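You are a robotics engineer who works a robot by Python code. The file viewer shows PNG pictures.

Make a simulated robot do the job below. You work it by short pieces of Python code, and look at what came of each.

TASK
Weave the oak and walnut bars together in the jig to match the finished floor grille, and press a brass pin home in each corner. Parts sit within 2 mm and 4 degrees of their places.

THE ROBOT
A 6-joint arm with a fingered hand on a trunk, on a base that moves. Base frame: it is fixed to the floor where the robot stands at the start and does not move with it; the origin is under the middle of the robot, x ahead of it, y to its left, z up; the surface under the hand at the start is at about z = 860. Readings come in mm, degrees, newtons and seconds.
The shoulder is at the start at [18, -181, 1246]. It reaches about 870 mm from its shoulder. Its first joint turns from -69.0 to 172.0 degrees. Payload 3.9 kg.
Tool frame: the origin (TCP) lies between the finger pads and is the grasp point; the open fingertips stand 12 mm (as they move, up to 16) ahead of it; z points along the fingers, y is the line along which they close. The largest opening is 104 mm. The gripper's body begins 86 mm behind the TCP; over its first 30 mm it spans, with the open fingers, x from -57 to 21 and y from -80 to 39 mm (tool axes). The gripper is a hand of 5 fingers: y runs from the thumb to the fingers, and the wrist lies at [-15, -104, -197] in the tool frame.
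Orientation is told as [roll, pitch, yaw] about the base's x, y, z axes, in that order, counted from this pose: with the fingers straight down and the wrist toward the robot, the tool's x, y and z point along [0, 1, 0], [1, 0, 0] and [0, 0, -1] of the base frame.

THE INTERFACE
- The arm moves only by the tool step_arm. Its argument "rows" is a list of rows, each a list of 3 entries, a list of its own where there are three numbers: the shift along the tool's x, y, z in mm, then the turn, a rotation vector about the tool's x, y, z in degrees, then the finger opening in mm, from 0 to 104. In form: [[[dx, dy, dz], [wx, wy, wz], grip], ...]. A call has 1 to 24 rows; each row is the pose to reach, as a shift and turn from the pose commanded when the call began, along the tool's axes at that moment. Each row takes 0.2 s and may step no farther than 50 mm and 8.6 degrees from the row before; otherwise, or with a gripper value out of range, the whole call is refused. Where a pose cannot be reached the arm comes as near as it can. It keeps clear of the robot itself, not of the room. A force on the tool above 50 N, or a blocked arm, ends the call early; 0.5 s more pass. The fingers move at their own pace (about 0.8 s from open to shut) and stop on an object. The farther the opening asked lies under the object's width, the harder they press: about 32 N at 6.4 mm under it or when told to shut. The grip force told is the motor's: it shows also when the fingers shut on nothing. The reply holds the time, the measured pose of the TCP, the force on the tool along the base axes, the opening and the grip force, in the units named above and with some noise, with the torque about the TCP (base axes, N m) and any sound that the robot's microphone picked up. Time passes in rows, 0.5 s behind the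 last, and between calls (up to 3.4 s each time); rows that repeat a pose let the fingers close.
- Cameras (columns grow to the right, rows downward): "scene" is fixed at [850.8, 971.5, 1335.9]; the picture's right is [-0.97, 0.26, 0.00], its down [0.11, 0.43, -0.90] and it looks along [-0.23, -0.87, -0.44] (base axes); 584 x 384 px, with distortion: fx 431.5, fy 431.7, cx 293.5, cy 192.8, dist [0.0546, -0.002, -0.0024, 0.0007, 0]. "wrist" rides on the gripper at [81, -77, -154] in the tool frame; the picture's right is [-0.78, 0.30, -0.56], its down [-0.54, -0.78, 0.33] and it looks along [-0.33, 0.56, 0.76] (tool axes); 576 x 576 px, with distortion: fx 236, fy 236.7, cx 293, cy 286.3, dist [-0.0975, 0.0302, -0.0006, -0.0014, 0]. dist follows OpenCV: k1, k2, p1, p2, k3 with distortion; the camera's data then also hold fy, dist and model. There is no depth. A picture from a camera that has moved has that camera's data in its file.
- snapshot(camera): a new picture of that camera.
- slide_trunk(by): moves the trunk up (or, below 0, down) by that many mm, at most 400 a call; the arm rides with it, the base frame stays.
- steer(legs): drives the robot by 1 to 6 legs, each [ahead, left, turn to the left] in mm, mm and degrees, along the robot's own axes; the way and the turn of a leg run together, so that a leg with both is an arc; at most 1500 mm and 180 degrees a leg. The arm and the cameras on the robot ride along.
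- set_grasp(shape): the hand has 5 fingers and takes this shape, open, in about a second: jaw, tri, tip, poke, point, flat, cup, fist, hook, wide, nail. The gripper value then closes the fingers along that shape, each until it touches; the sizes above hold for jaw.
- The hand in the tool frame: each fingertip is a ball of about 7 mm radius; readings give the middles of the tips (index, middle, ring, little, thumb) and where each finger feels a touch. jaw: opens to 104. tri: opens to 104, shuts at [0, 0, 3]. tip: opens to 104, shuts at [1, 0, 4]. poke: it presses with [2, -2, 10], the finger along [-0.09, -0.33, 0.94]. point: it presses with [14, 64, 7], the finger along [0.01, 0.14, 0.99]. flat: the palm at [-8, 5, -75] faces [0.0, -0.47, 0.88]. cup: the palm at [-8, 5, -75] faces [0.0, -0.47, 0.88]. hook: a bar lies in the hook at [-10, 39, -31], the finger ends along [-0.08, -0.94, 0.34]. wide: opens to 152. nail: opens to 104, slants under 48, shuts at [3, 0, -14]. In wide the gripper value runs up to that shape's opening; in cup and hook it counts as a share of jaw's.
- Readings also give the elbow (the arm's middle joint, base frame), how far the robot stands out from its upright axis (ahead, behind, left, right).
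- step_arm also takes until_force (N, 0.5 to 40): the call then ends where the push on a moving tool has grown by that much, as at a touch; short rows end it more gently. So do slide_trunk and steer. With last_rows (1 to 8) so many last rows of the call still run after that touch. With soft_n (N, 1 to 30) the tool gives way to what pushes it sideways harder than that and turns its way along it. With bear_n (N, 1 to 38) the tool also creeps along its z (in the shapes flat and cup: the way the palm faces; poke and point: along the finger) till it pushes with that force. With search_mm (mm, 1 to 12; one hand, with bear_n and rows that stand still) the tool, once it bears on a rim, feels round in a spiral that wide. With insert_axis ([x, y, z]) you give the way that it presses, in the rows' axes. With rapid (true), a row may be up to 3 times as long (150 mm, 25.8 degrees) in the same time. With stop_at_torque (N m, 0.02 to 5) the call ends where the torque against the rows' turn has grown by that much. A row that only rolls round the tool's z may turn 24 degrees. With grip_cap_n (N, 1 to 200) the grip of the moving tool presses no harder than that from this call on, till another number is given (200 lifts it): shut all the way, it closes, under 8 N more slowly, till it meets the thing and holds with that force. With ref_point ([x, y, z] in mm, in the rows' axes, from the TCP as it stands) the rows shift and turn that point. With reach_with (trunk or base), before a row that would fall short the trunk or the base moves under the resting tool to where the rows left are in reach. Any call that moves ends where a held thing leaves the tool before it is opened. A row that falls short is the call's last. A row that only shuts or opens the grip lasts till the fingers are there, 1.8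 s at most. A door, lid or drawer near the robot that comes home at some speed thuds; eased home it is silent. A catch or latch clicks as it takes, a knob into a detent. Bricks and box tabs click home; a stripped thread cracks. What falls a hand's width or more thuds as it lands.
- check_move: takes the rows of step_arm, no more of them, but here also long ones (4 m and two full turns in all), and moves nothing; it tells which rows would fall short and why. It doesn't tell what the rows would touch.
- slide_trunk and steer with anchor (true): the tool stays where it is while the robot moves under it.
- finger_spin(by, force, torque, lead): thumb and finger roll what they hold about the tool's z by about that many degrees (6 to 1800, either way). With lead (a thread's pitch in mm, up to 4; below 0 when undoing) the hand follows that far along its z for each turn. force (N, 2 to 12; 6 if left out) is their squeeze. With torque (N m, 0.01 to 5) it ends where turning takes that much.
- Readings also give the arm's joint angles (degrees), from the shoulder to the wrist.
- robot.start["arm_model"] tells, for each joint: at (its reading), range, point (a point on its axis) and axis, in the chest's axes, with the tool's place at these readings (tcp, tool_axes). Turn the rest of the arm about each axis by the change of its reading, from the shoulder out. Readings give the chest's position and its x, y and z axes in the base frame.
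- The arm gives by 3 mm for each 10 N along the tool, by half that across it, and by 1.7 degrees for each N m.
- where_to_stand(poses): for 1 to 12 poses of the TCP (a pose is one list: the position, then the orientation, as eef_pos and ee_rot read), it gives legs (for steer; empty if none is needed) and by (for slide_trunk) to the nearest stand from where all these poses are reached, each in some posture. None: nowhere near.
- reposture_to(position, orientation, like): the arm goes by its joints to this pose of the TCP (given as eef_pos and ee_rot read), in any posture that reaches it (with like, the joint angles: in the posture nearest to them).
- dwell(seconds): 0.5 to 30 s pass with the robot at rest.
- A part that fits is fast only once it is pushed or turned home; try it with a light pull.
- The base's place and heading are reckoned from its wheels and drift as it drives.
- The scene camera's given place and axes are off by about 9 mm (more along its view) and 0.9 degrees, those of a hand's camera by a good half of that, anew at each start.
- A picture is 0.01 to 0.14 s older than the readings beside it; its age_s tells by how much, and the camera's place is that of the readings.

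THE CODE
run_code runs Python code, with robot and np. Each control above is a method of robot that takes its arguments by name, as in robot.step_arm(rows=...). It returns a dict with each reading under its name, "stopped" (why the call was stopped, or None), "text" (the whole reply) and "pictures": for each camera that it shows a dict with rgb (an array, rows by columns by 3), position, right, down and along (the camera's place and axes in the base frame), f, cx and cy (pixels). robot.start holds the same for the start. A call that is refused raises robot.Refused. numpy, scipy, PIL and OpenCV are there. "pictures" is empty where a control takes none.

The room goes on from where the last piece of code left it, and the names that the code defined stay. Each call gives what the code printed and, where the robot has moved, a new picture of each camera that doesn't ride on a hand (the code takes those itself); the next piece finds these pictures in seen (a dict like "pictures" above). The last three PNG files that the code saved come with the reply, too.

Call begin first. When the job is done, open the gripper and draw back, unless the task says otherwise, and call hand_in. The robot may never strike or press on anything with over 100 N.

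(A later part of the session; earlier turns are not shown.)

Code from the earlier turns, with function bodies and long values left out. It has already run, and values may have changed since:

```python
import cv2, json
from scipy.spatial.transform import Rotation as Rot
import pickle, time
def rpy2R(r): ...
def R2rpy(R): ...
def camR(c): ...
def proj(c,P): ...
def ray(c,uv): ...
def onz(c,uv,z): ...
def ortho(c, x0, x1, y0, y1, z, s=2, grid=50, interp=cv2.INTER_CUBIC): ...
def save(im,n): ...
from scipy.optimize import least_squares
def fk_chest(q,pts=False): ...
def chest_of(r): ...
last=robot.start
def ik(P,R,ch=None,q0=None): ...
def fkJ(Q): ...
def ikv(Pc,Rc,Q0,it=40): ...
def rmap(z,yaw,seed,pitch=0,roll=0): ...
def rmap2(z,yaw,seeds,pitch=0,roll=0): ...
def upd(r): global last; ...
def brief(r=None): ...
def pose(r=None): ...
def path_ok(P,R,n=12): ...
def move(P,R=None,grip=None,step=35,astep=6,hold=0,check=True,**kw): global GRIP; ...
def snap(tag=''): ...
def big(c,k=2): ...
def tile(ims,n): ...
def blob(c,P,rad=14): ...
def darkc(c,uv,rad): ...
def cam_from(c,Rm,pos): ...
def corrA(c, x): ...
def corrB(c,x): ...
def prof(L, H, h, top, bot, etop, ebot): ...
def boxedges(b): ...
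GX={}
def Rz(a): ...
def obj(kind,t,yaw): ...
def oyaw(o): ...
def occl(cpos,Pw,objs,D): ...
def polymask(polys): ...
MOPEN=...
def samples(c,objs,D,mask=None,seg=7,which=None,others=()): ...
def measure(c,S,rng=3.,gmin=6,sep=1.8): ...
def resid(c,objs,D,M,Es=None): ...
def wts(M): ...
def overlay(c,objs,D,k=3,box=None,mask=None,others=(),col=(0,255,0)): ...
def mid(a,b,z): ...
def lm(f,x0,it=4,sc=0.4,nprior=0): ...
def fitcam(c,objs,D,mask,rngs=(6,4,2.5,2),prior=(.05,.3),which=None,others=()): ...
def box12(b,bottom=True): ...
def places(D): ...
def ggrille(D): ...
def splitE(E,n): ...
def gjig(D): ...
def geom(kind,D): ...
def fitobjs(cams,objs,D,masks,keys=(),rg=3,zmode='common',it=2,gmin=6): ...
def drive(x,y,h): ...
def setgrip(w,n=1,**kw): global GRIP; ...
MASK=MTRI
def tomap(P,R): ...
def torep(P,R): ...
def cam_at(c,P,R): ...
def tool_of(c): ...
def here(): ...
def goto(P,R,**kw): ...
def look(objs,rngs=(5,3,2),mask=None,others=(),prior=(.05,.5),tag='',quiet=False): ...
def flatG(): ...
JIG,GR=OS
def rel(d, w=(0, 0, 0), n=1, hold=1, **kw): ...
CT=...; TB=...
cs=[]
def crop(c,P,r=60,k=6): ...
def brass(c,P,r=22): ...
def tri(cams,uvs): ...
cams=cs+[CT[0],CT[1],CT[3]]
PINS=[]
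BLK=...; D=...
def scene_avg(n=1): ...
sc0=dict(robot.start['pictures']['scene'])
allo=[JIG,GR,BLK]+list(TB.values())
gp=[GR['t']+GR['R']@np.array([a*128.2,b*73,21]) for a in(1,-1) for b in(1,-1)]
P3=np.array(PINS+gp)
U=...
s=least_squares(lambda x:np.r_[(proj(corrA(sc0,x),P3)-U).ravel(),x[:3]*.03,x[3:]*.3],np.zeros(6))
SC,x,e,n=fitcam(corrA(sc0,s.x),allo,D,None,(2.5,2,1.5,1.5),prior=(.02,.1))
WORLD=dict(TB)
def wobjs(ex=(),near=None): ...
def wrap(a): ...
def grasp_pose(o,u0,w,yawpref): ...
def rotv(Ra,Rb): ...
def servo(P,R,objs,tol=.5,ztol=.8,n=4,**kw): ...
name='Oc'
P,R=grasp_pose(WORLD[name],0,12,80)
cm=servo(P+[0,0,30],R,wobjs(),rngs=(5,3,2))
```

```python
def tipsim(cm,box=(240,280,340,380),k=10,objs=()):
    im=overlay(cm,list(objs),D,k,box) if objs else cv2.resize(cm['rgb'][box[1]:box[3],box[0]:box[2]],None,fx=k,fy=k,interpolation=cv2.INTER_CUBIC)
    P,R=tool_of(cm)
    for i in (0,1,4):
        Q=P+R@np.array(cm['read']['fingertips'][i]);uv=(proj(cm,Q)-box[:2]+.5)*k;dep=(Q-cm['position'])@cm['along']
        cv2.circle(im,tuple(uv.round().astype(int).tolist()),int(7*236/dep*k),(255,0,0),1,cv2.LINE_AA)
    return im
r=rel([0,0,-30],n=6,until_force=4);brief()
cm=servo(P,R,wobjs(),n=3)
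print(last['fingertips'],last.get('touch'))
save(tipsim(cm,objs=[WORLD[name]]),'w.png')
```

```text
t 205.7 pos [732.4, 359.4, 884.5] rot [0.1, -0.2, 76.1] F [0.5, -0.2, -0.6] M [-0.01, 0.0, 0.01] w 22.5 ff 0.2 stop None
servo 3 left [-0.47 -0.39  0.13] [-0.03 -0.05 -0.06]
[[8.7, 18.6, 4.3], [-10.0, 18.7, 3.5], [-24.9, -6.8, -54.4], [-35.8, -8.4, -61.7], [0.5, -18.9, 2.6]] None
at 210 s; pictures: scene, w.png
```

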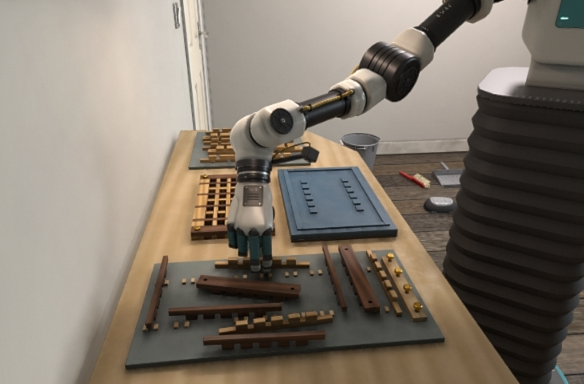

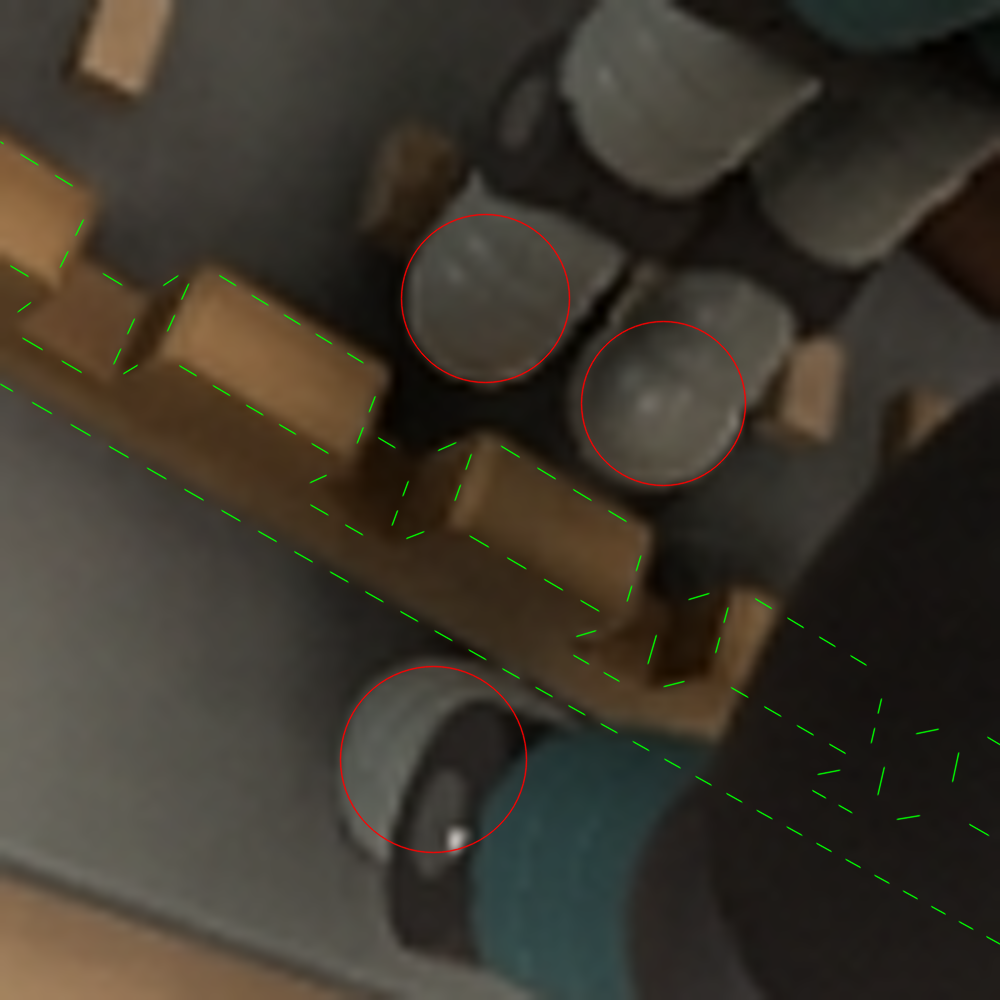

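```python
def pert(o,x,cen=(0,0,9.5)):
    # x in the bar's own axes, about cen
    dR=Rot.from_rotvec(np.radians(x[3:6])).as_matrix();cen=np.array(cen,float)
    return dict(o,R=o['R']@dR,t=o['t']+o['R']@(x[:3]+cen-dR@cen))
def fitbar(cams,o,masks,rngs=(4,2.5,2),prior=(.05,.05,.05,.05,.05,.05),others=(),cw=None,sd=False):
    x=np.zeros(6);pr=np.array(prior,float)
    for rg in rngs:
        oo=pert(o,x);Ms=[measure(c,samples(c,[oo],D,m,seg=5,others=others),rg if c['rgb'].shape[1]==576 else min(rg,2)) for c,m in zip(cams,masks)]
        ws=[wts(M)*(1 if cw is None else cw[i]) for i,M in enumerate(Ms)]
        x,r,A=lm(lambda x:np.concatenate([resid(c,[pert(o,x)],D,M)*w for c,M,w in zip(cams,Ms,ws)]+[x*pr]),x,2,max(.25,rg/6),6)
    return pert(o,x),x,float(np.median(np.abs(r[:-6]))),[len(M['k']) for M in Ms],.2*np.sqrt(np.diag(np.linalg.inv(A)))
def scam():
    c=robot.snapshot(camera='scene')['pictures']['scene'];d=dict(SC);d['rgb']=c['rgb'];d.pop('flt',None);return d
def intool(o,P=None,R=None):
    if P is None: P,R=here()
    return dict(o,t=R.T@(o['t']-P),R=R.T@o['R'])
def fromtool(h,P=None,R=None):
    if P is None: P,R=here()
    return dict(h,t=P+R@h['t'],R=R@h['R'])
def eul(o): return Rot.from_matrix(o['R']).as_euler('xyz',degrees=True)
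def fing(): print('w',last['grip_width'],'ff',last['finger_force'],[last['fingertips'][i] for i in(0,1,4)],last.get('touch'),'F',last['force'])
setgrip(14);fing()
setgrip(0,grip_cap_n=4);fing()
cm=look(wobjs([name]),others=[WORLD[name]]);o,x,e,n,sd=fitbar([cm],WORLD[name],[MASK]);print(x,e,n,sd)
setgrip(0,2,grip_cap_n=12);fing()
cm=look(wobjs([name]),others=[WORLD[name]]);o,x,e,n,sd=fitbar([cm],WORLD[name],[MASK]);print(x,e,n,sd)
save(tipsim(cm,(170,250,340,380),8,[o]),'w.png')
```

```text
w 11.6 ff 6.4 [[7.8, 12.2, 2.2], [-8.2, 10.0, 3.0], [0.6, -7.2, 1.3]] [[9.2, 7.0, 1.7], [-7.9, 4.7, 1.4], None, None, [1.1, -1.7, 0.7]] F [0.4, 1.1, 2.7]
w 12.0 ff 4.4 [[7.8, 12.2, 2.2], [-9.6, 11.0, 2.9], [-0.3, -9.3, 1.9]] [[9.4, 6.2, 2.7], [-7.7, 5.1, 3.6], None, None, [0.3, -3.5, 2.1]] F [0.4, -0.2, 0.6]
look 78 tool [733.83 358.09 881.45] [ 0.04  0.01 76.09] shift [0.01 0.01 0.08] res 0.15 n 860
[ 0.19 -5.69  0.17 -1.45 -1.53 -4.71] 0.0688347522115802 [27] [0.27 1.04 2.01 0.77 1.69 0.91]
w 8.1 ff 11.9 [[8.0, 10.7, 3.6], [-7.5, 9.7, 2.9], [-0.4, -8.0, 1.9]] [[9.2, 6.0, 3.7], [-8.6, 4.1, 2.5], None, None, [-0.2, -1.5, 2.5]] F [0.3, 0.6, 1.1]
look 79 tool [733.34 358.28 881.58] [ 0.03 -0.03 76.07] shift [ 0.01 -0.01  0.03] res 0.16 n 860
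[-0.11 -4.21 -1.2  -4.26 -0.92 -3.96] 0.0616203426916312 [25] [0.29 1.16 2.23 0.72 2.04 1.15]
at 213 s; pictures: scene, w.png
```

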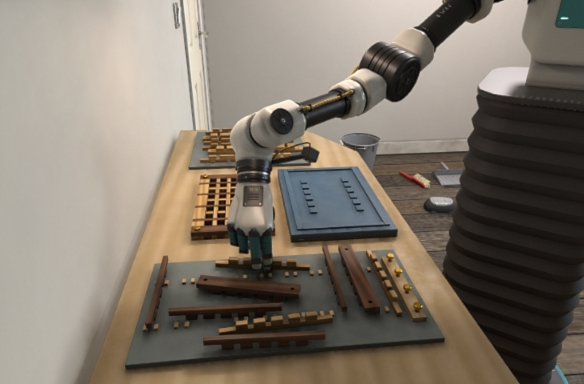

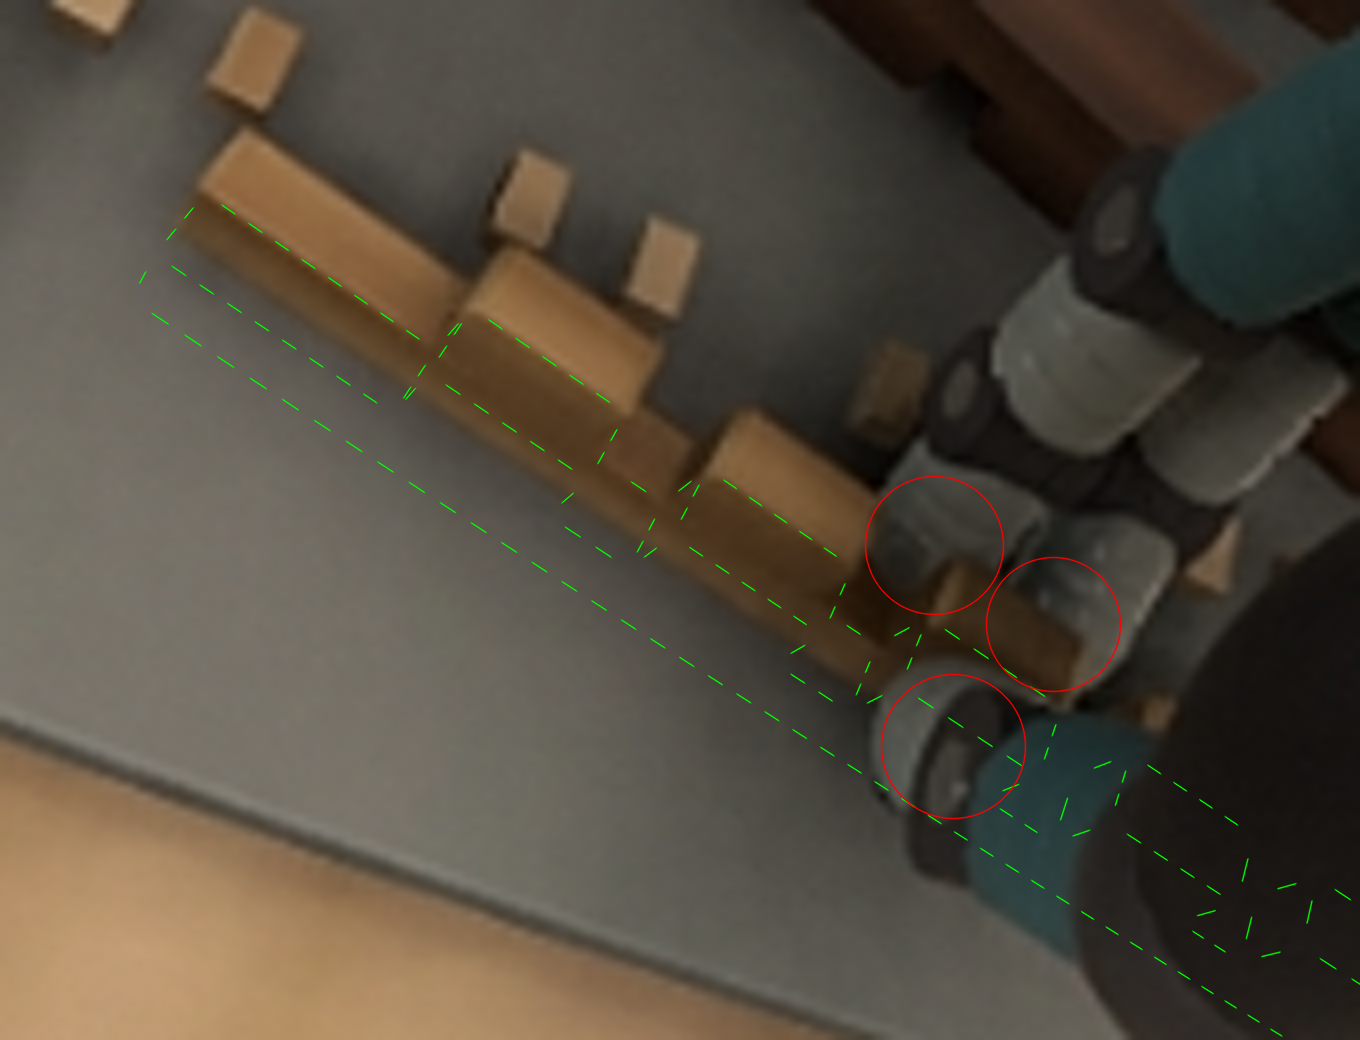

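```python
def gradim(c):
    if 'gx' not in c or c.get('gid')!=id(c['rgb']):
        f=cv2.GaussianBlur(np.sqrt(c['rgb'].astype(np.float32)+5)*16,(0,0),0.8)
        c['gx']=cv2.Sobel(f,cv2.CV_32F,1,0,ksize=3)/8;c['gy']=cv2.Sobel(f,cv2.CV_32F,0,1,ksize=3)/8;c['gid']=id(c['rgb'])
    return c['gx'],c['gy']
def search(cams,o,masks,grid,others=(),top=1):
    # grid: (n,6) changes in the bar's axes
    grid=np.array(grid,float);tot=np.zeros(len(grid));cen=np.array([0,0,9.5])
    dR=Rot.from_rotvec(np.radians(grid[:,3:])).as_matrix()
    for c,m in zip(cams,masks):
        S=samples(c,[o],D,m,seg=4,others=others)
        if len(S)==0: continue
        Pm=S[:,4:7]+(S[:,7:10]-S[:,4:7])*S[:,2:4].mean(1)[:,None];T=S[:,7:10]-S[:,4:7];T/=np.linalg.norm(T,axis=1)[:,None]
        t=proj(c,Pm+T*.5)-proj(c,Pm);t/=np.linalg.norm(t,axis=1)[:,None];nn=np.c_[-t[:,1],t[:,0]]
        Pl=(Pm-o['t'])@o['R']-cen
        Pw=(np.einsum('gij,nj->gni',dR,Pl)+cen+grid[:,None,:3])@o['R'].T+o['t']
        uv=np.nan_to_num(proj(c,Pw),nan=-5).astype(np.float32);gx,gy=gradim(c)
        a=cv2.remap(gx,uv[...,0],uv[...,1],cv2.INTER_LINEAR);b=cv2.remap(gy,uv[...,0],uv[...,1],cv2.INTER_LINEAR)
        g=np.linalg.norm(a*nn[None,:,0,None]+b*nn[None,:,1,None],axis=2)
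        tot+=np.sqrt(np.minimum(g,25)).sum(1)
    j=tot.argmax();return pert(o,grid[j]),grid[j],tot[j]
def mkgrid(u=0,v=0,w=0,r=0,p=0,y=0):
    return np.stack(np.meshgrid(*[np.atleast_1d(a) for a in(u,v,w,r,p,y)],indexing='ij'),-1).reshape(-1,6)
ar=lambda a,s:np.arange(-a,a+1e-6,s)
def scmask(P):
    # the hand in the scene picture, as a rough hull of fingers and palm
    Pt,Rt=P;m=np.zeros((384,584),np.uint8)
    pts=np.array([[x,y,z] for x in(-17,17) for y in(-22,22) for z in(12,)]+[[x,y,z] for x in(-48,24) for y in(-45,45) for z in(-45,-130)])
    cv2.fillConvexPoly(m,cv2.convexHull(proj(SC,pts@Rt.T+Pt).round().astype(np.int32)),1)
    return np.pad(m,((0,200),(0,0)))
def heldfit(cm,o,wide=True,others=(),usesc=True,prior=(.05,)*6):
    cams=[cm];masks=[MASK]
    if usesc: cams.append(scam());masks.append(scmask(tool_of(cm)))
    if wide:
        o,g,s=search(cams,o,masks,mkgrid(ar(2,1),ar(4,.8),0,ar(8,8),0,ar(8,.6)),others)
        o,g2,s=search(cams,o,masks,mkgrid(0,ar(1.6,.8),ar(3,1),ar(6,3),ar(4,.8),ar(1.5,.5)),others)
    o,x,e,n,sd=fitbar(cams,o,masks,(2.5,2,1.5),prior,others,cw=[1,.7])
    print('bar',o['t'],eul(o),'res %.2f'%e,n,'sd',sd)
    return o,cams
t0=time.time()
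o,cams=heldfit(cm,WORLD[name]);print(time.time()-t0,WORLD[name]['t'],eul(WORLD[name]))
def twoim(cams,o,extra=()):
    a=overlay(cams[0],[o]+list(extra),D,4,(90,190,400,440),MASK)
    u,v=proj(SC,o['t']).astype(int);u=int(np.clip(u,70,500));v=int(np.clip(v,50,330))
    b=overlay(cams[1],[o]+list(extra),D,1240/140,(u-70,v-30,u+70,v+25))
    return np.vstack([a,b[:,:1240]])
save(twoim(cams,o),'w.png')
```

```text
bar [733.26 360.17 867.17] [ -2.71  -0.08 -17.1 ] res 0.11 [53, 24] sd [0.08 0.11 0.13 0.34 0.12 0.1 ]
3.7482283115386963 [733.05 357.79 866.3 ] [  0.     0.   -13.95]
at 213 s; pictures: w.png
```

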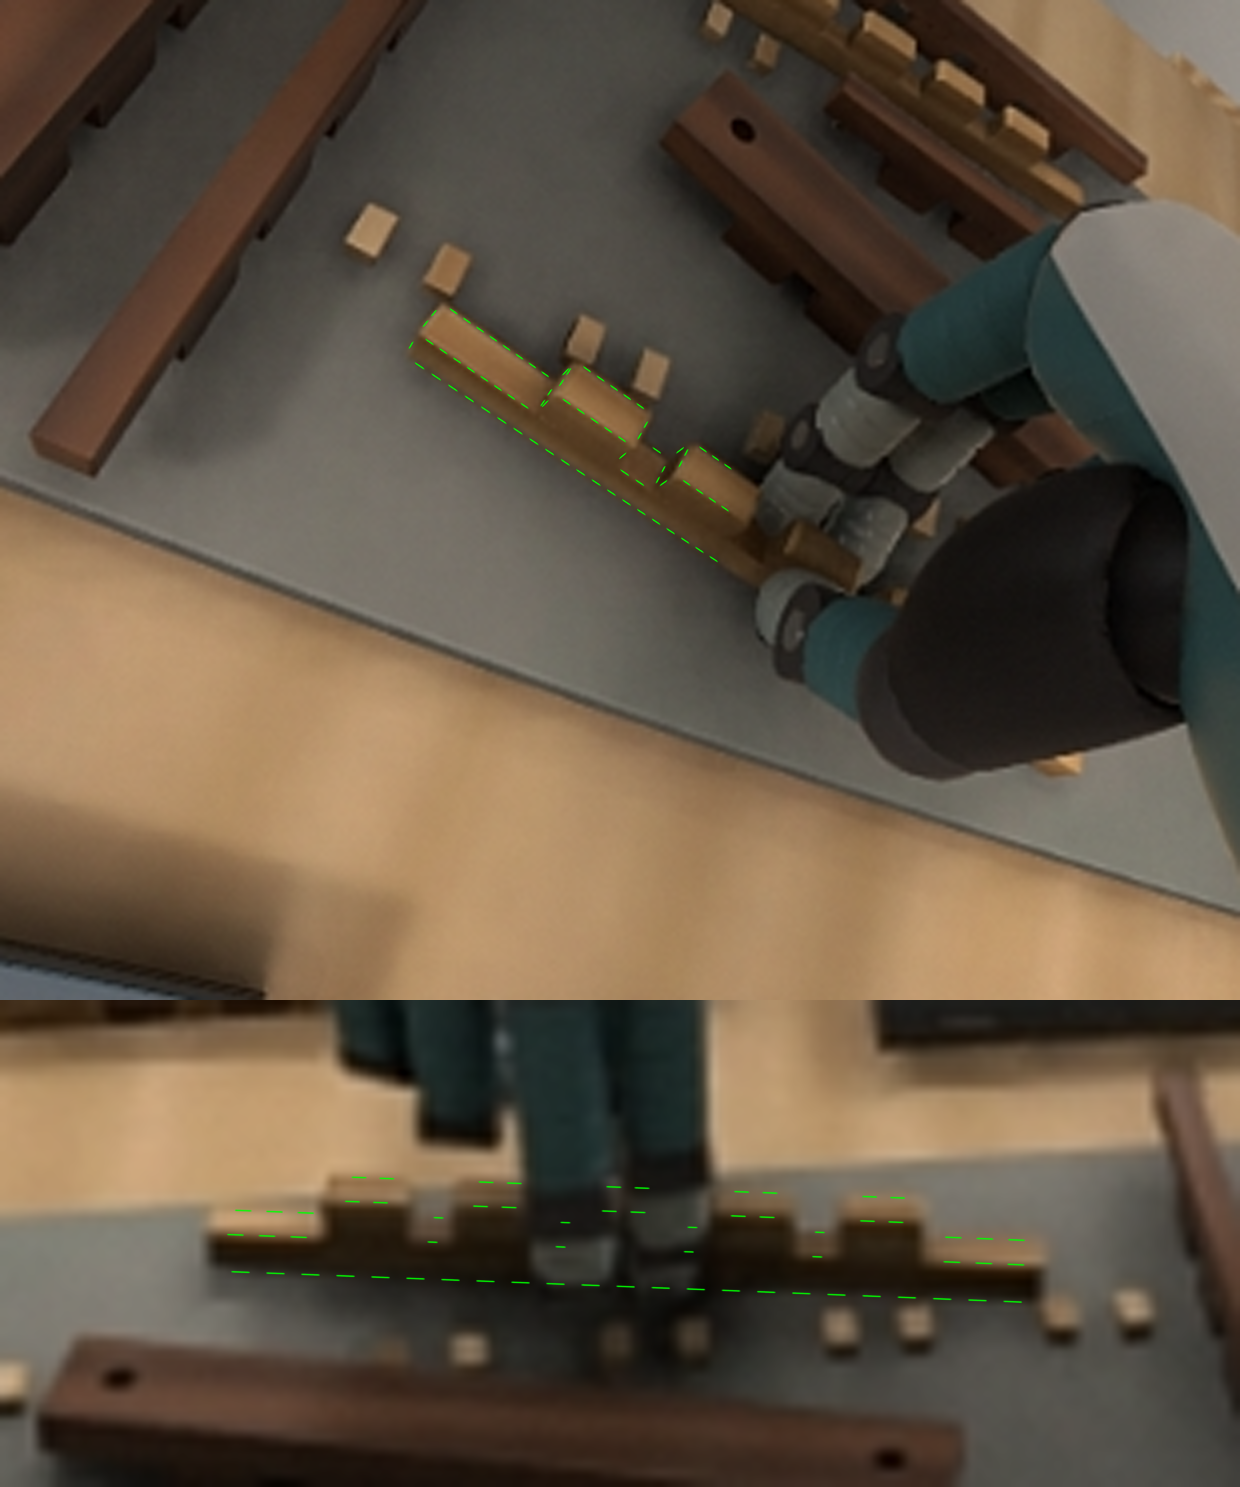

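```python
MHOLD=polymask([[(370,236),(352,242),(335,253),(310,262),(290,286),(280,303),(276,315),(279,328),(276,340),(280,354),(286,361),(300,367),(308,381),(325,387),(352,381),(376,376),(393,425),(438,462),(453,510),(498,576),(576,576),(576,330),(530,328),(435,266),(385,233)]])
MASK=MHOLD
HELD=intool(o);WORLD.pop(name);print(HELD['t'],eul(HELD))
rel([0,0,8],n=4);rel([0,0,50],n=4);fing()
cm=look(wobjs(),others=[fromtool(HELD)]);o,cams=heldfit(cm,fromtool(HELD));HELD=intool(o);print(HELD['t'],eul(HELD))
flatG()
goto([640,330,970],80)
drive(0,0,38);fing()
def slot(n,dz=0,du=0,dv=0,dy=0):
    kind,t,y=places(D)[n];return obj(kind,JIG['t']+JIG['R']@(np.array(t,float)+[du,dv,dz]),oyaw(JIG)+y+dy)
def tool_for(target,H=None):
    # tool pose that puts the held bar on target (either end first)
    H=H or HELD;R0_=here()[1];best=None
    for fl in (0,180):
        R=target['R']@Rz(fl)@H['R'].T;a=np.linalg.norm(rotv(R0_,R))
        if best is None or a<best[0]: best=(a,target['t']-R@H['t'],R)
    return best[1],best[2]
P,R=tool_for(slot('O0',30));print(P,R2rpy(R))
goto(P+[0,0,30],R);goto(P,R)
cm=look(wobjs(),rngs=(7,5,3,2),others=[fromtool(HELD)]);o,cams=heldfit(cm,fromtool(HELD));HELD=intool(o);print(HELD['t'],eul(HELD))
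save(twoim(cams,o,[JIG]),'w.png')
```

```text
[ 0.52  1.81 14.41] [ 177.27    0.11 -176.83]
w 8.1 ff 11.9 [[8.0, 10.7, 3.6], [-7.5, 9.7, 2.9], [1.2, -7.8, 1.6]] [[9.3, 5.8, 4.0], [-7.8, 4.6, 2.4], None, None, [0.4, -2.1, 1.6]] F [-0.1, -0.3, -0.2]
look 80 tool [732.32 358.78 939.72] [ 0.05  0.04 76.08] shift [ 0.05 -0.65  0.04] res 0.12 n 780
bar [732.11 360.25 925.15] [ -3.01  -1.08 -17.91] res 0.09 [56, 33] sd [0.08 0.08 0.1  0.25 0.1  0.08]
[ 0.54  1.39 14.57] [ 177.04    1.13 -176.01]
base [-0.6, 3.7, 38.0] None [582.0, 296.0, 284.0, 463.0]
w 8.1 ff 11.6 [[8.0, 10.7, 3.6], [-7.5, 9.7, 2.9], [1.2, -7.8, 1.6]] [[9.1, 6.2, 3.7], [-8.2, 4.2, 2.5], None, None, [0.1, -2.2, 1.6]] F [0.6, -0.7, -0.7]
[520.51  68.77 923.  ] [ 0.92 -3.03 86.31]
look 81 tool [516.9   68.53 924.01] [ 1.03 -2.99 86.56] shift [-3.03 -1.05  2.39] res 0.21 n 525
bar [516.24  69.91 910.3 ] [-1.39 -0.01 -9.6 ] res 0.06 [56, 9] sd [0.11 0.12 0.2  0.28 0.16 0.1 ]
[ 0.49  0.62 13.78] [ 175.74    1.35 -173.84]
at 224 s; pictures: scene, w.png
```

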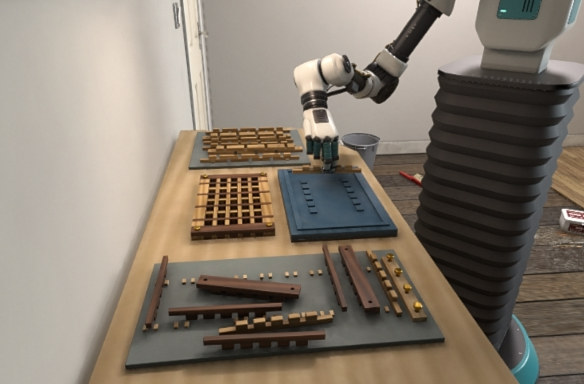

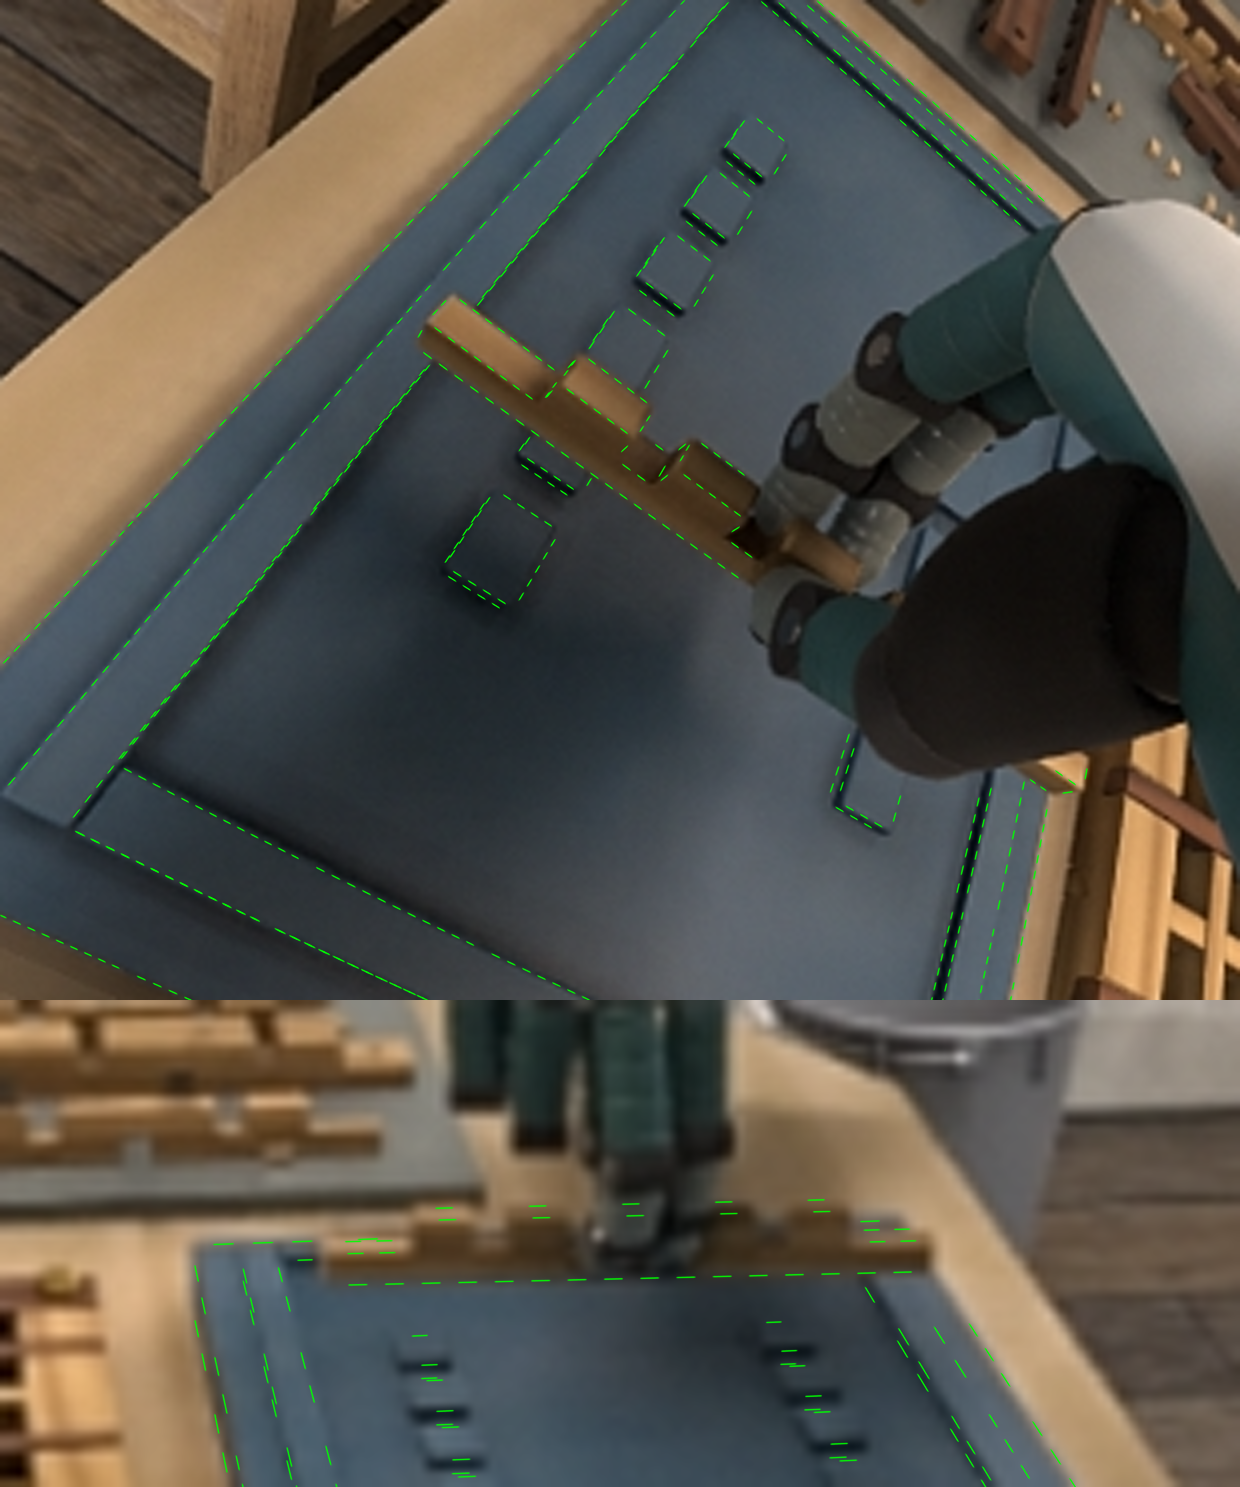

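```python
def jobjs(): return [o for n,o in WORLD.items() if n in('JIG','GR') or n.startswith('@')]
def check(wide=False,objs=None,**kw):
    global HELD,cams,cm,BAR
    cm=look(objs or jobjs(),others=[fromtool(HELD)],**kw);BAR,cams=heldfit(cm,fromtool(HELD),wide);HELD=intool(BAR);print('   held',HELD['t'],eul(HELD));return BAR
check(rngs=(3,2))
for k in range(2):
    upd(robot.dwell(seconds=4));check(rngs=(3,2));fing()
rel([20,0,0],n=1);rel([-20,0,0],n=1);check(True);fing()
```

```text
look 82 tool [516.87  68.42 924.  ] [ 0.99 -3.06 86.57] shift [-0.03 -0.11 -0.11] res 0.20 n 477
bar [516.35  69.71 910.31] [-1.61  0.46 -9.22] res 0.06 [55, 9] sd [0.1  0.13 0.2  0.28 0.15 0.1 ]
   held [ 0.35  0.52 13.75] [ 175.45    0.83 -174.2 ]
look 83 tool [516.85  68.51 924.01] [ 0.99 -3.05 86.58] shift [-0.01  0.09  0.01] res 0.20 n 472
bar [516.71  69.73 910.35] [-1.92  0.17 -8.28] res 0.05 [56, 9] sd [0.09 0.13 0.21 0.27 0.18 0.11]
   held [-0.02  0.48 13.7 ] [ 175.12    1.07 -175.14]
w 8.0 ff 12.0 [[8.0, 10.7, 3.6], [-8.6, 9.6, 2.7], [1.1, -7.6, 2.1]] [[8.7, 6.2, 4.3], [-8.9, 5.0, 3.0], None, None, [0.1, -0.8, 1.9]] F [-0.6, 0.2, 0.5]
look 84 tool [516.86  68.52 924.02] [ 0.99 -3.04 86.58] shift [0.01 0.01 0.01] res 0.20 n 478
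bar [516.83  69.9  910.25] [-1.64  0.38 -8.54] res 0.06 [57, 9] sd [0.09 0.14 0.24 0.27 0.19 0.11]
   held [-0.12  0.64 13.82] [ 175.42    0.88 -174.87]
w 8.4 ff 12.6 [[7.9, 10.9, 4.2], [-8.6, 9.6, 2.7], [-0.7, -8.3, 1.6]] [[8.3, 5.7, 2.9], [-9.9, 4.9, 2.3], None, None, [-0.7, -1.6, 1.7]] F [0.6, 0.0, -0.3]
look 85 tool [515.89  67.16 925.64] [ 0.99 -3.06 86.56] shift [ 0.83  0.73 -0.09] res 0.20 n 467
bar [515.98  68.38 912.02] [-1.64 -0.18 -8.73] res 0.05 [56, 9] sd [0.09 0.14 0.23 0.29 0.21 0.13]
   held [-0.25  0.49 13.66] [ 175.41    1.45 -174.73]
w 7.8 ff 11.4 [[7.9, 10.9, 4.2], [-8.6, 9.6, 2.7], [-0.7, -8.3, 1.6]] [[8.2, 6.0, 3.7], [-8.3, 5.1, 3.8], None, None, [-0.1, -2.2, 1.5]] F [0.4, 0.2, -0.4]
at 236 s; pictures: scene
```

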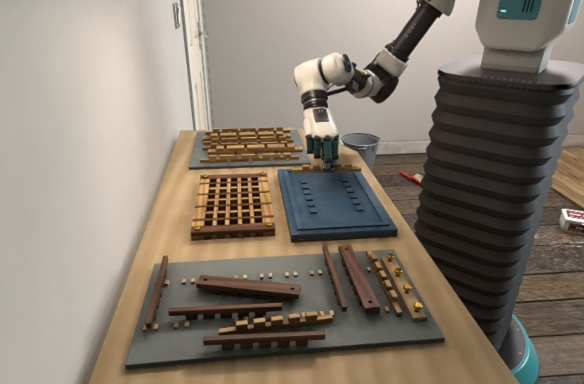

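```python
def quick(n=5,dt=.5):
    global HELD
    out=[]
    for k in range(n):
        if dt>.5: upd(robot.dwell(seconds=dt-.5 if dt>=1 else .5))
        c=snap();c0=cam_at(c,np.zeros(3),np.eye(3))
        o,x,e,n_,sd=fitbar([c0],HELD,[MASK],(3,2,1.5),(.05,.05,.3,.05,.3,.05));HELD=o
        print(last['time_s'],o['t'],eul(o),'%.2f'%e,last['finger_force'],last['grip_width'])
quick(5)
setgrip(0,2,grip_cap_n=20);fing();quick(5)
```

```text
236.0 [-0.32  0.43 13.64] [ 175.2     1.89 -174.79] 0.04 12.0 7.7
236.5 [-0.34  0.37 13.46] [ 175.28    2.13 -174.68] 0.04 12.6 7.7
237.1 [-0.32  0.46 13.67] [ 175.2     1.93 -174.79] 0.04 12.1 7.7
237.6 [-0.33  0.53 13.81] [ 175.19    1.79 -174.86] 0.04 12.3 7.7
238.1 [-0.32  0.53 13.81] [ 175.18    1.73 -174.88] 0.04 12.4 7.7
w 7.0 ff 19.4 [[7.9, 10.9, 4.2], [-8.9, 8.9, 3.1], [0.2, -7.2, 2.3]] [[8.2, 5.5, 4.7], [-7.8, 4.8, 2.1], None, None, [0.3, -2.8, 1.8]] F [1.4, -0.1, 0.3]
239.2 [-0.36  0.46 13.6 ] [ 174.98    2.02 -175.39] 0.05 20.4 6.9
239.7 [-0.42  0.15 12.97] [ 175.01    2.73 -175.04] 0.05 19.8 6.9
240.2 [-0.35  0.37 13.48] [ 174.96    2.14 -175.32] 0.04 19.7 6.9
240.8 [-0.39  0.42 13.51] [ 174.99    2.12 -175.36] 0.04 20.1 6.9
241.3 [-0.42  0.16 13.01] [ 174.98    2.7  -175.06] 0.04 19.9 6.9
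at 241 s; pictures: scene
```

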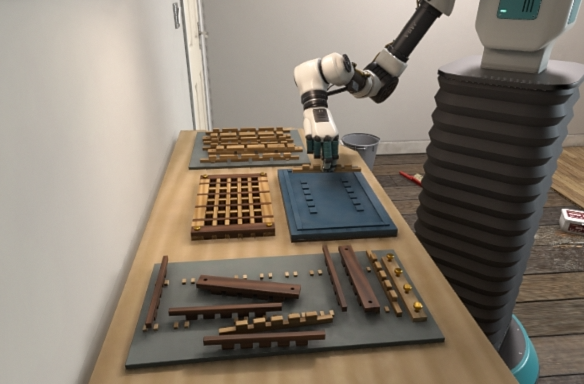

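```python
def err(o,tg):
    # the change that brings bar o on tg, in the jig's axes: shift of its lap-plane middle, and turn
    fl=0 if (o['R'][:,0]@tg['R'][:,0])>0 else 180
    d=(tg['t']+tg['R']@[0,0,5])-(o['t']+o['R']@[0,0,5]);w=rotv(o['R'],tg['R']@Rz(fl))
    return JIG['R'].T@d,JIG['R'].T@w
def relbar(dj,wj=(0,0,0),about=None,**kw):
    # move the held bar by dj, wj (jig axes), turning about its own middle
    o=fromtool(HELD);c=o['t']+o['R']@[0,0,5] if about is None else about;P=here()[0]
    w=JIG['R']@np.array(wj,float);dR=Rot.from_rotvec(np.radians(w)).as_matrix()
    d=JIG['R']@np.array(dj,float)+dR@(P-c)-(P-c)
    kw.setdefault('n',max(1,int(np.ceil(np.linalg.norm(d)/5)),int(np.ceil(np.linalg.norm(w)/3))))
    return rel(d,w,**kw)
def qcheck(wide=False,objs=None,rngs=(3,2),usesc=True,prior=(.05,)*6):
    global HELD,cams,cm,BAR
    cm=look(objs or jobjs(),others=[fromtool(HELD)],quiet=True,rngs=rngs)
    import io,contextlib
    with contextlib.redirect_stdout(io.StringIO()): BAR,cams=heldfit(cm,fromtool(HELD),wide,usesc=usesc,prior=prior)
    HELD=intool(BAR);return BAR
def align(tg,tol=.3,ztol=.8,atol=(.3,.6,.15),n=8,gain=.9,**kw):
    for k in range(n+1):
        qcheck(**kw);d,w=err(BAR,tg);print(k,'err',d,w,'F',last.get('mean force',last['force']))
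        wb=np.abs(BAR['R'].T@JIG['R']@w)
        if np.abs(d[:2]).max()<tol and abs(d[2])<ztol and wb[0]<atol[1] and wb[1]<atol[0] and wb[2]<atol[2]: return True
        if k<n: relbar(d*gain,w*gain)
    return False
align(slot('O0',7.5),tol=.4,atol=(.4,1,.25))
save(twoim(cams,BAR,[JIG]),'w.png')
```

```text
0 err [  3.02  -3.4  -26.28] [ 1.06 -2.02  0.61] F [-0.08, 0.03, 0.05]
1 err [-0.29  1.62 -2.77] [-0.03 -0.62  0.01] F [-0.18, -0.3, 0.22]
2 err [ 0.08 -0.82 -0.58] [-0.02  0.11  0.03] F [0.34, 0.01, -0.24]
3 err [-0.91  0.21  0.04] [-0.12 -0.89  0.33] F [-0.11, 0.23, -0.26]
4 err [-0.23  0.06  0.54] [-0.11 -0.55  0.34] F [-0.1, 0.1, -0.47]
5 err [-0.13  0.02  1.04] [-0.05 -0.03 -0.11] F [0.27, 0.02, -0.14]
6 err [-0.29  0.23  0.23] [-0.19  1.05 -0.36] F [-0.07, 0.39, -0.26]
7 err [ 0.07 -0.6  -0.16] [0.18 0.49 0.11] F [-0.29, 0.16, -0.17]
8 err [-0.25  0.54 -0.43] [ 0.1  -0.12  0.15] F [0.12, 0.24, -0.19]
at 251 s; pictures: scene, w.png
```

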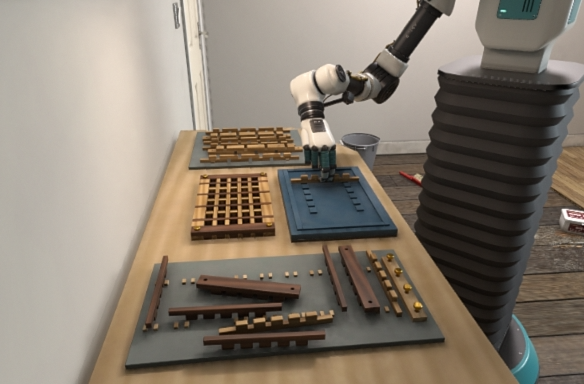

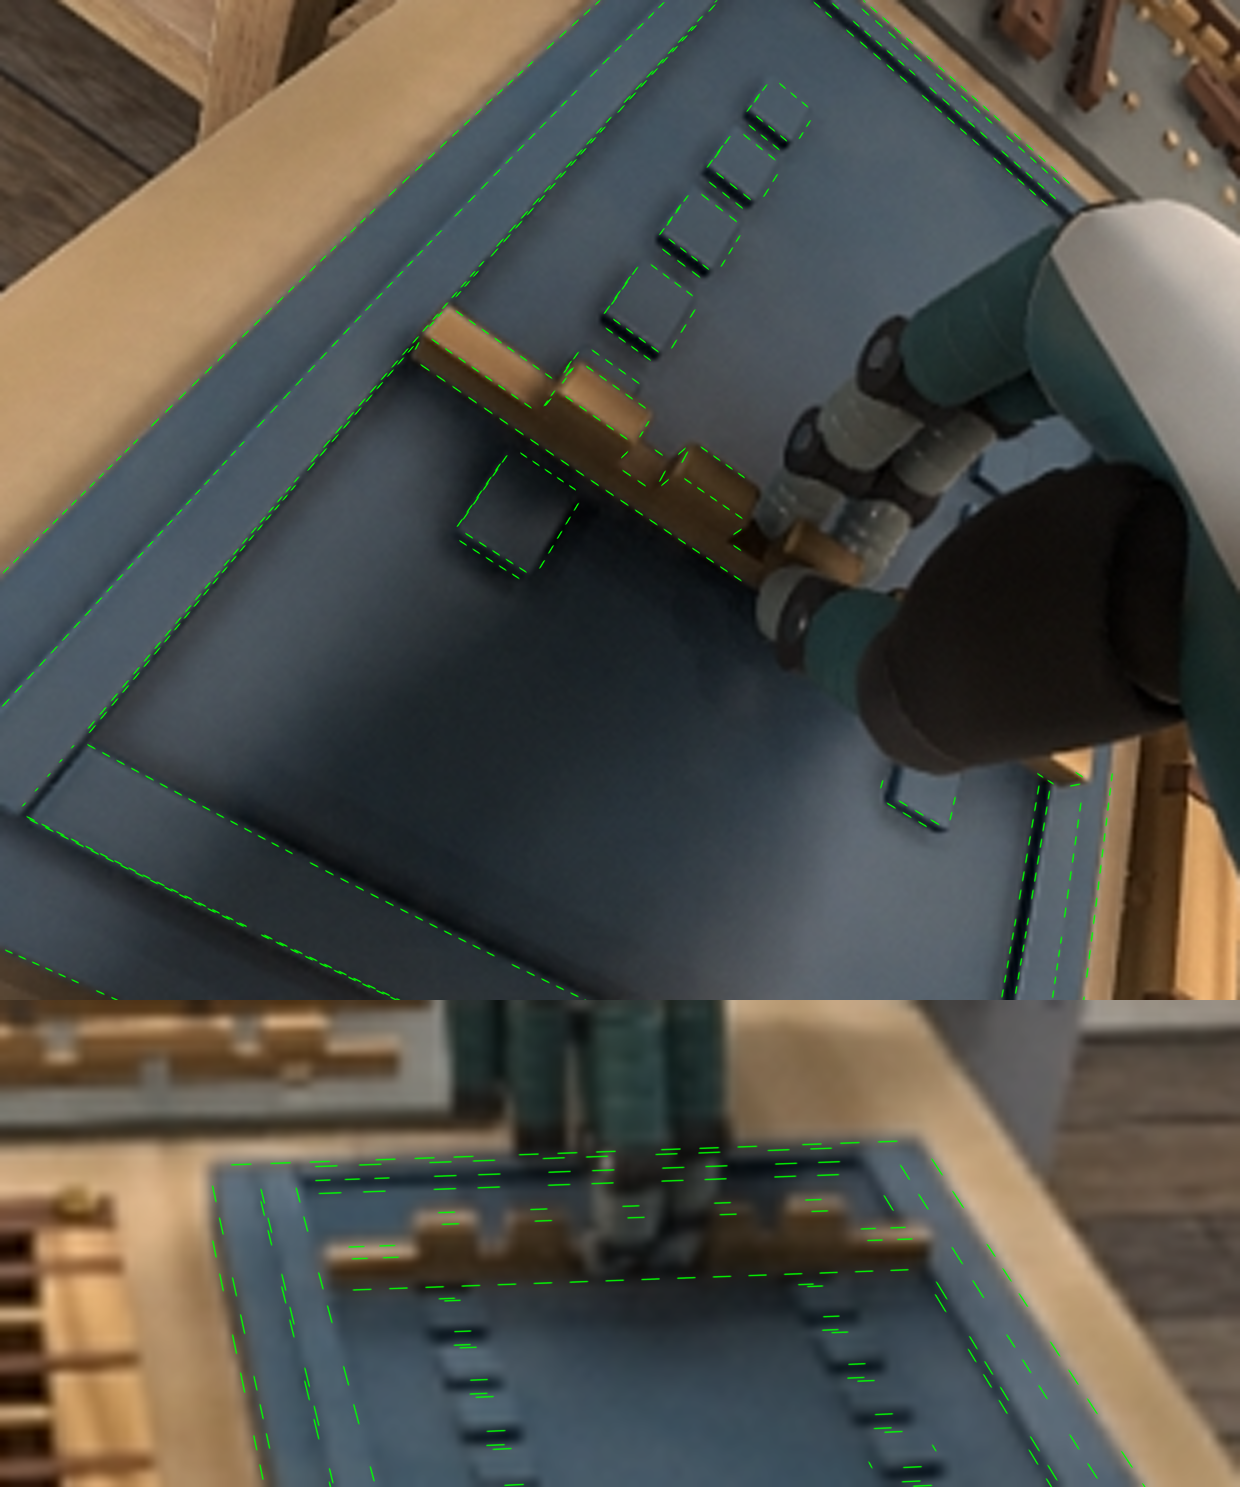

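```python
r=relbar([-.1,.4,-9.5],n=10,until_force=2.5);fing()
qcheck();print(err(BAR,slot('O0')),last.get('mean force'),last['moment']);fing()
save(twoim(cams,BAR,[JIG]),'w.png')
```

```text
STOP stopped in row 9: the force on the tool changed by as much as was asked; the commanded pos
w 6.1 ff 19.9 [[7.9, 10.9, 4.2], [-9.0, 9.6, 2.8], [1.3, -6.8, 2.0]] [[7.6, 5.9, 3.1], [-8.7, 4.8, 2.8], None, None, [0.6, -1.3, 2.4]] F [0.0, 0.4, -0.1]
(array([ 1.08,  0.21, -2.67]), array([ 0.08, -0.06, -0.01])) [-0.24, 0.3, -0.5] [0.0, 0.04, -0.01]
w 6.1 ff 19.9 [[7.9, 10.9, 4.2], [-9.0, 9.6, 2.8], [1.3, -6.8, 2.0]] [[7.6, 6.8, 3.7], [-8.8, 5.5, 2.8], None, None, [-1.0, -2.3, 2.1]] F [0.6, 0.4, -0.3]
at 254 s; pictures: scene, w.png
```

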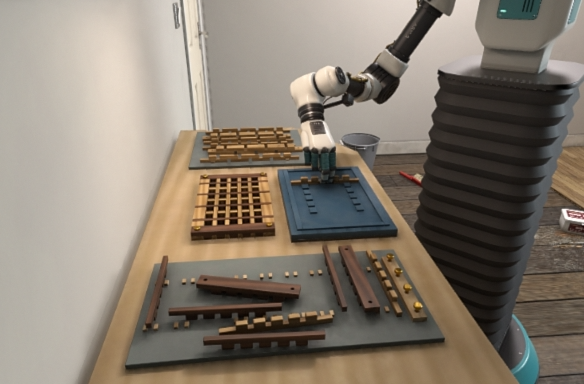

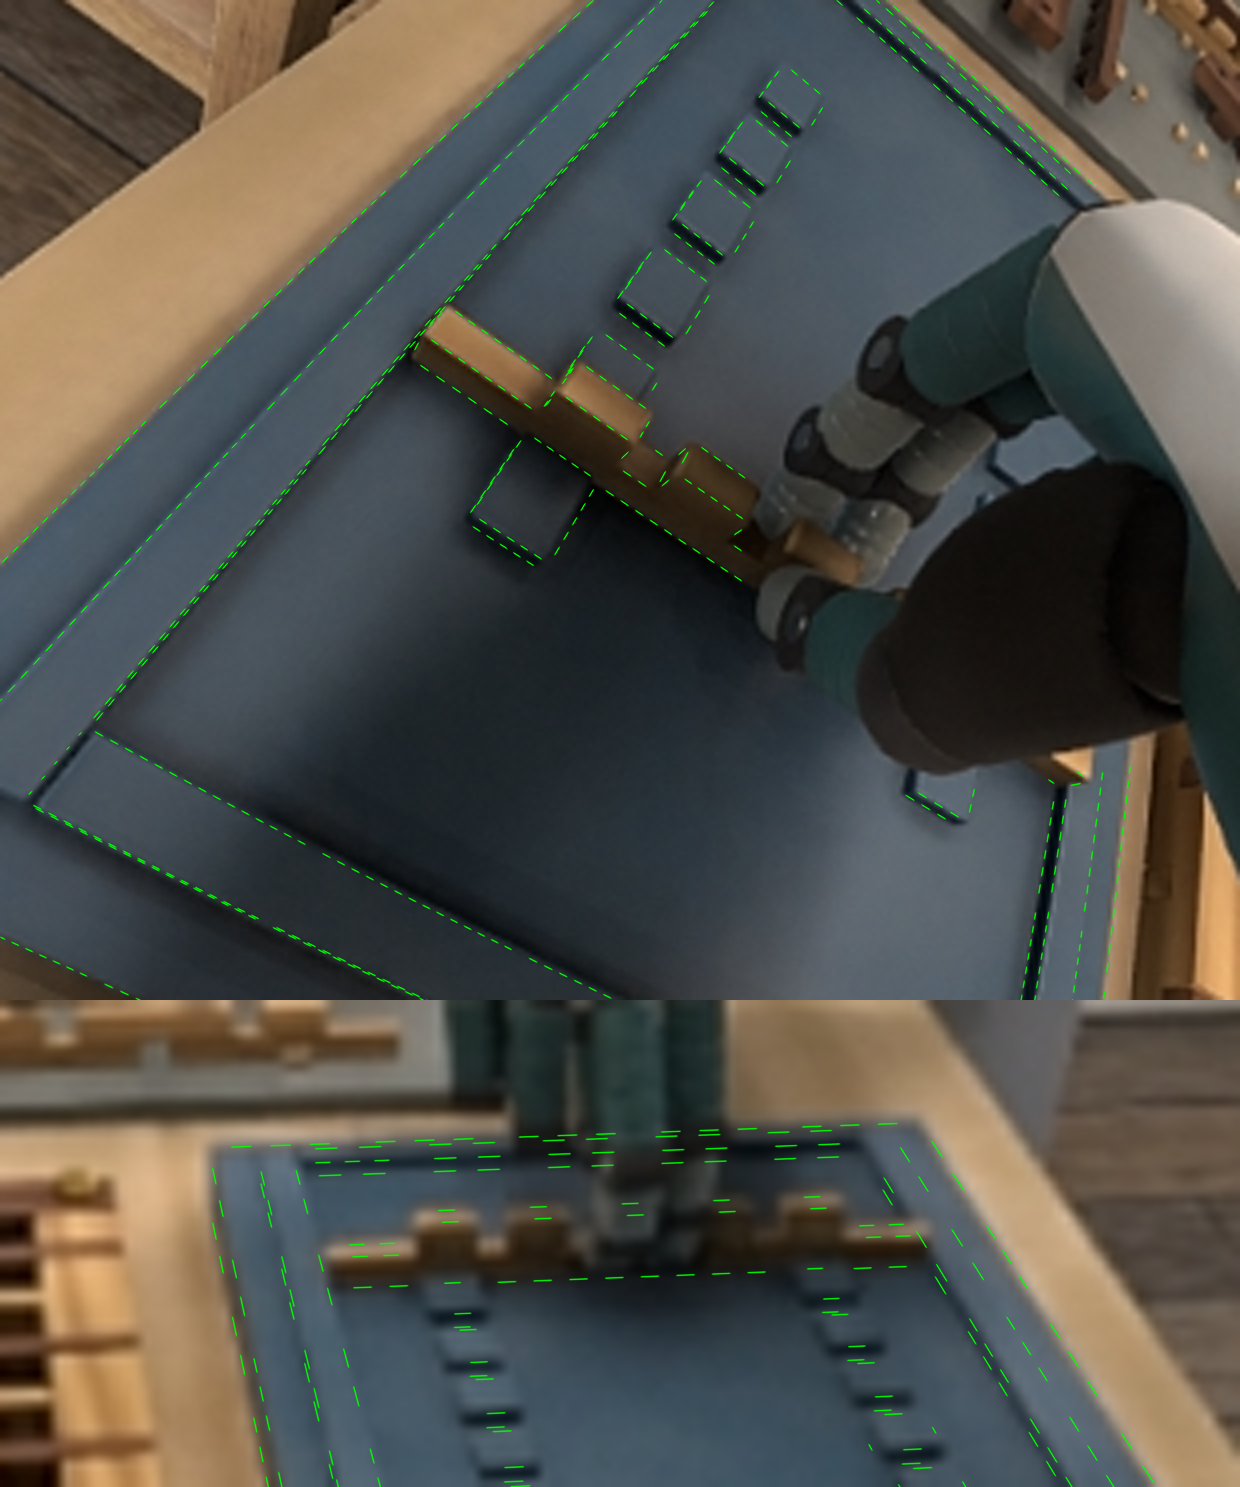

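```python
relbar([1.1,.2,.5]);qcheck();print(err(BAR,slot('O0')))
r=relbar([0,0,-6],n=8,until_force=2.5);print(r['text'][:400]);fing()
qcheck();print(err(BAR,slot('O0')),last.get('mean force'),last['moment']);fing()
```

```text
(array([ 0.09, -0.59, -2.53]), array([ 0.26, -0.22,  0.02]))
STOP stopped in row 5: the force on the tool changed by as much as was asked; the commanded pos
time_s: 256.8
eef_pos: [518.5, 69.9, 893.7]
ee_rot: [1.4, -5.5, 86.9]
force: [0.3, -1.6, 2.2]
moment: [-0.03, -0.02, 0.01]
grip_width: 6.0
finger_force: 20.3
shape: tri
fingertips: [[7.9, 10.9, 4.2], [-8.5, 9.3, 3.3], [-25.3, -3.3, -65.0], [-36.6, -6.4, -69.7], [1.3, -6.8, 2.0]]
touch: [[8.5, 6.0, 4.3], [-9.2, 5.1, 3.5], -, -, [-0.2, -1.3, 1.3]]
joint angles: [6.5, 26.7, 0.0, 100.6, 57.5, -75.3, -
w 6.0 ff 20.3 [[7.9, 10.9, 4.2], [-8.5, 9.3, 3.3], [1.3, -6.8, 2.0]] [[8.5, 6.0, 4.3], [-9.2, 5.1, 3.5], None, None, [-0.2, -1.3, 1.3]] F [0.3, -1.6, 2.2]
(array([ 0.1 , -0.65, -0.79]), array([-0.2 , -0.55, -0.15])) [-0.6, -1.63, 1.55] [0.0, -0.02, 0.03]
w 6.0 ff 20.4 [[7.9, 10.9, 4.2], [-8.5, 9.3, 3.3], [1.3, -6.8, 2.0]] [[7.8, 6.1, 2.9], [-9.4, 4.7, 3.0], None, None, [0.4, -2.1, 2.3]] F [0.2, -1.0, 1.3]
at 257 s; pictures: scene
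```

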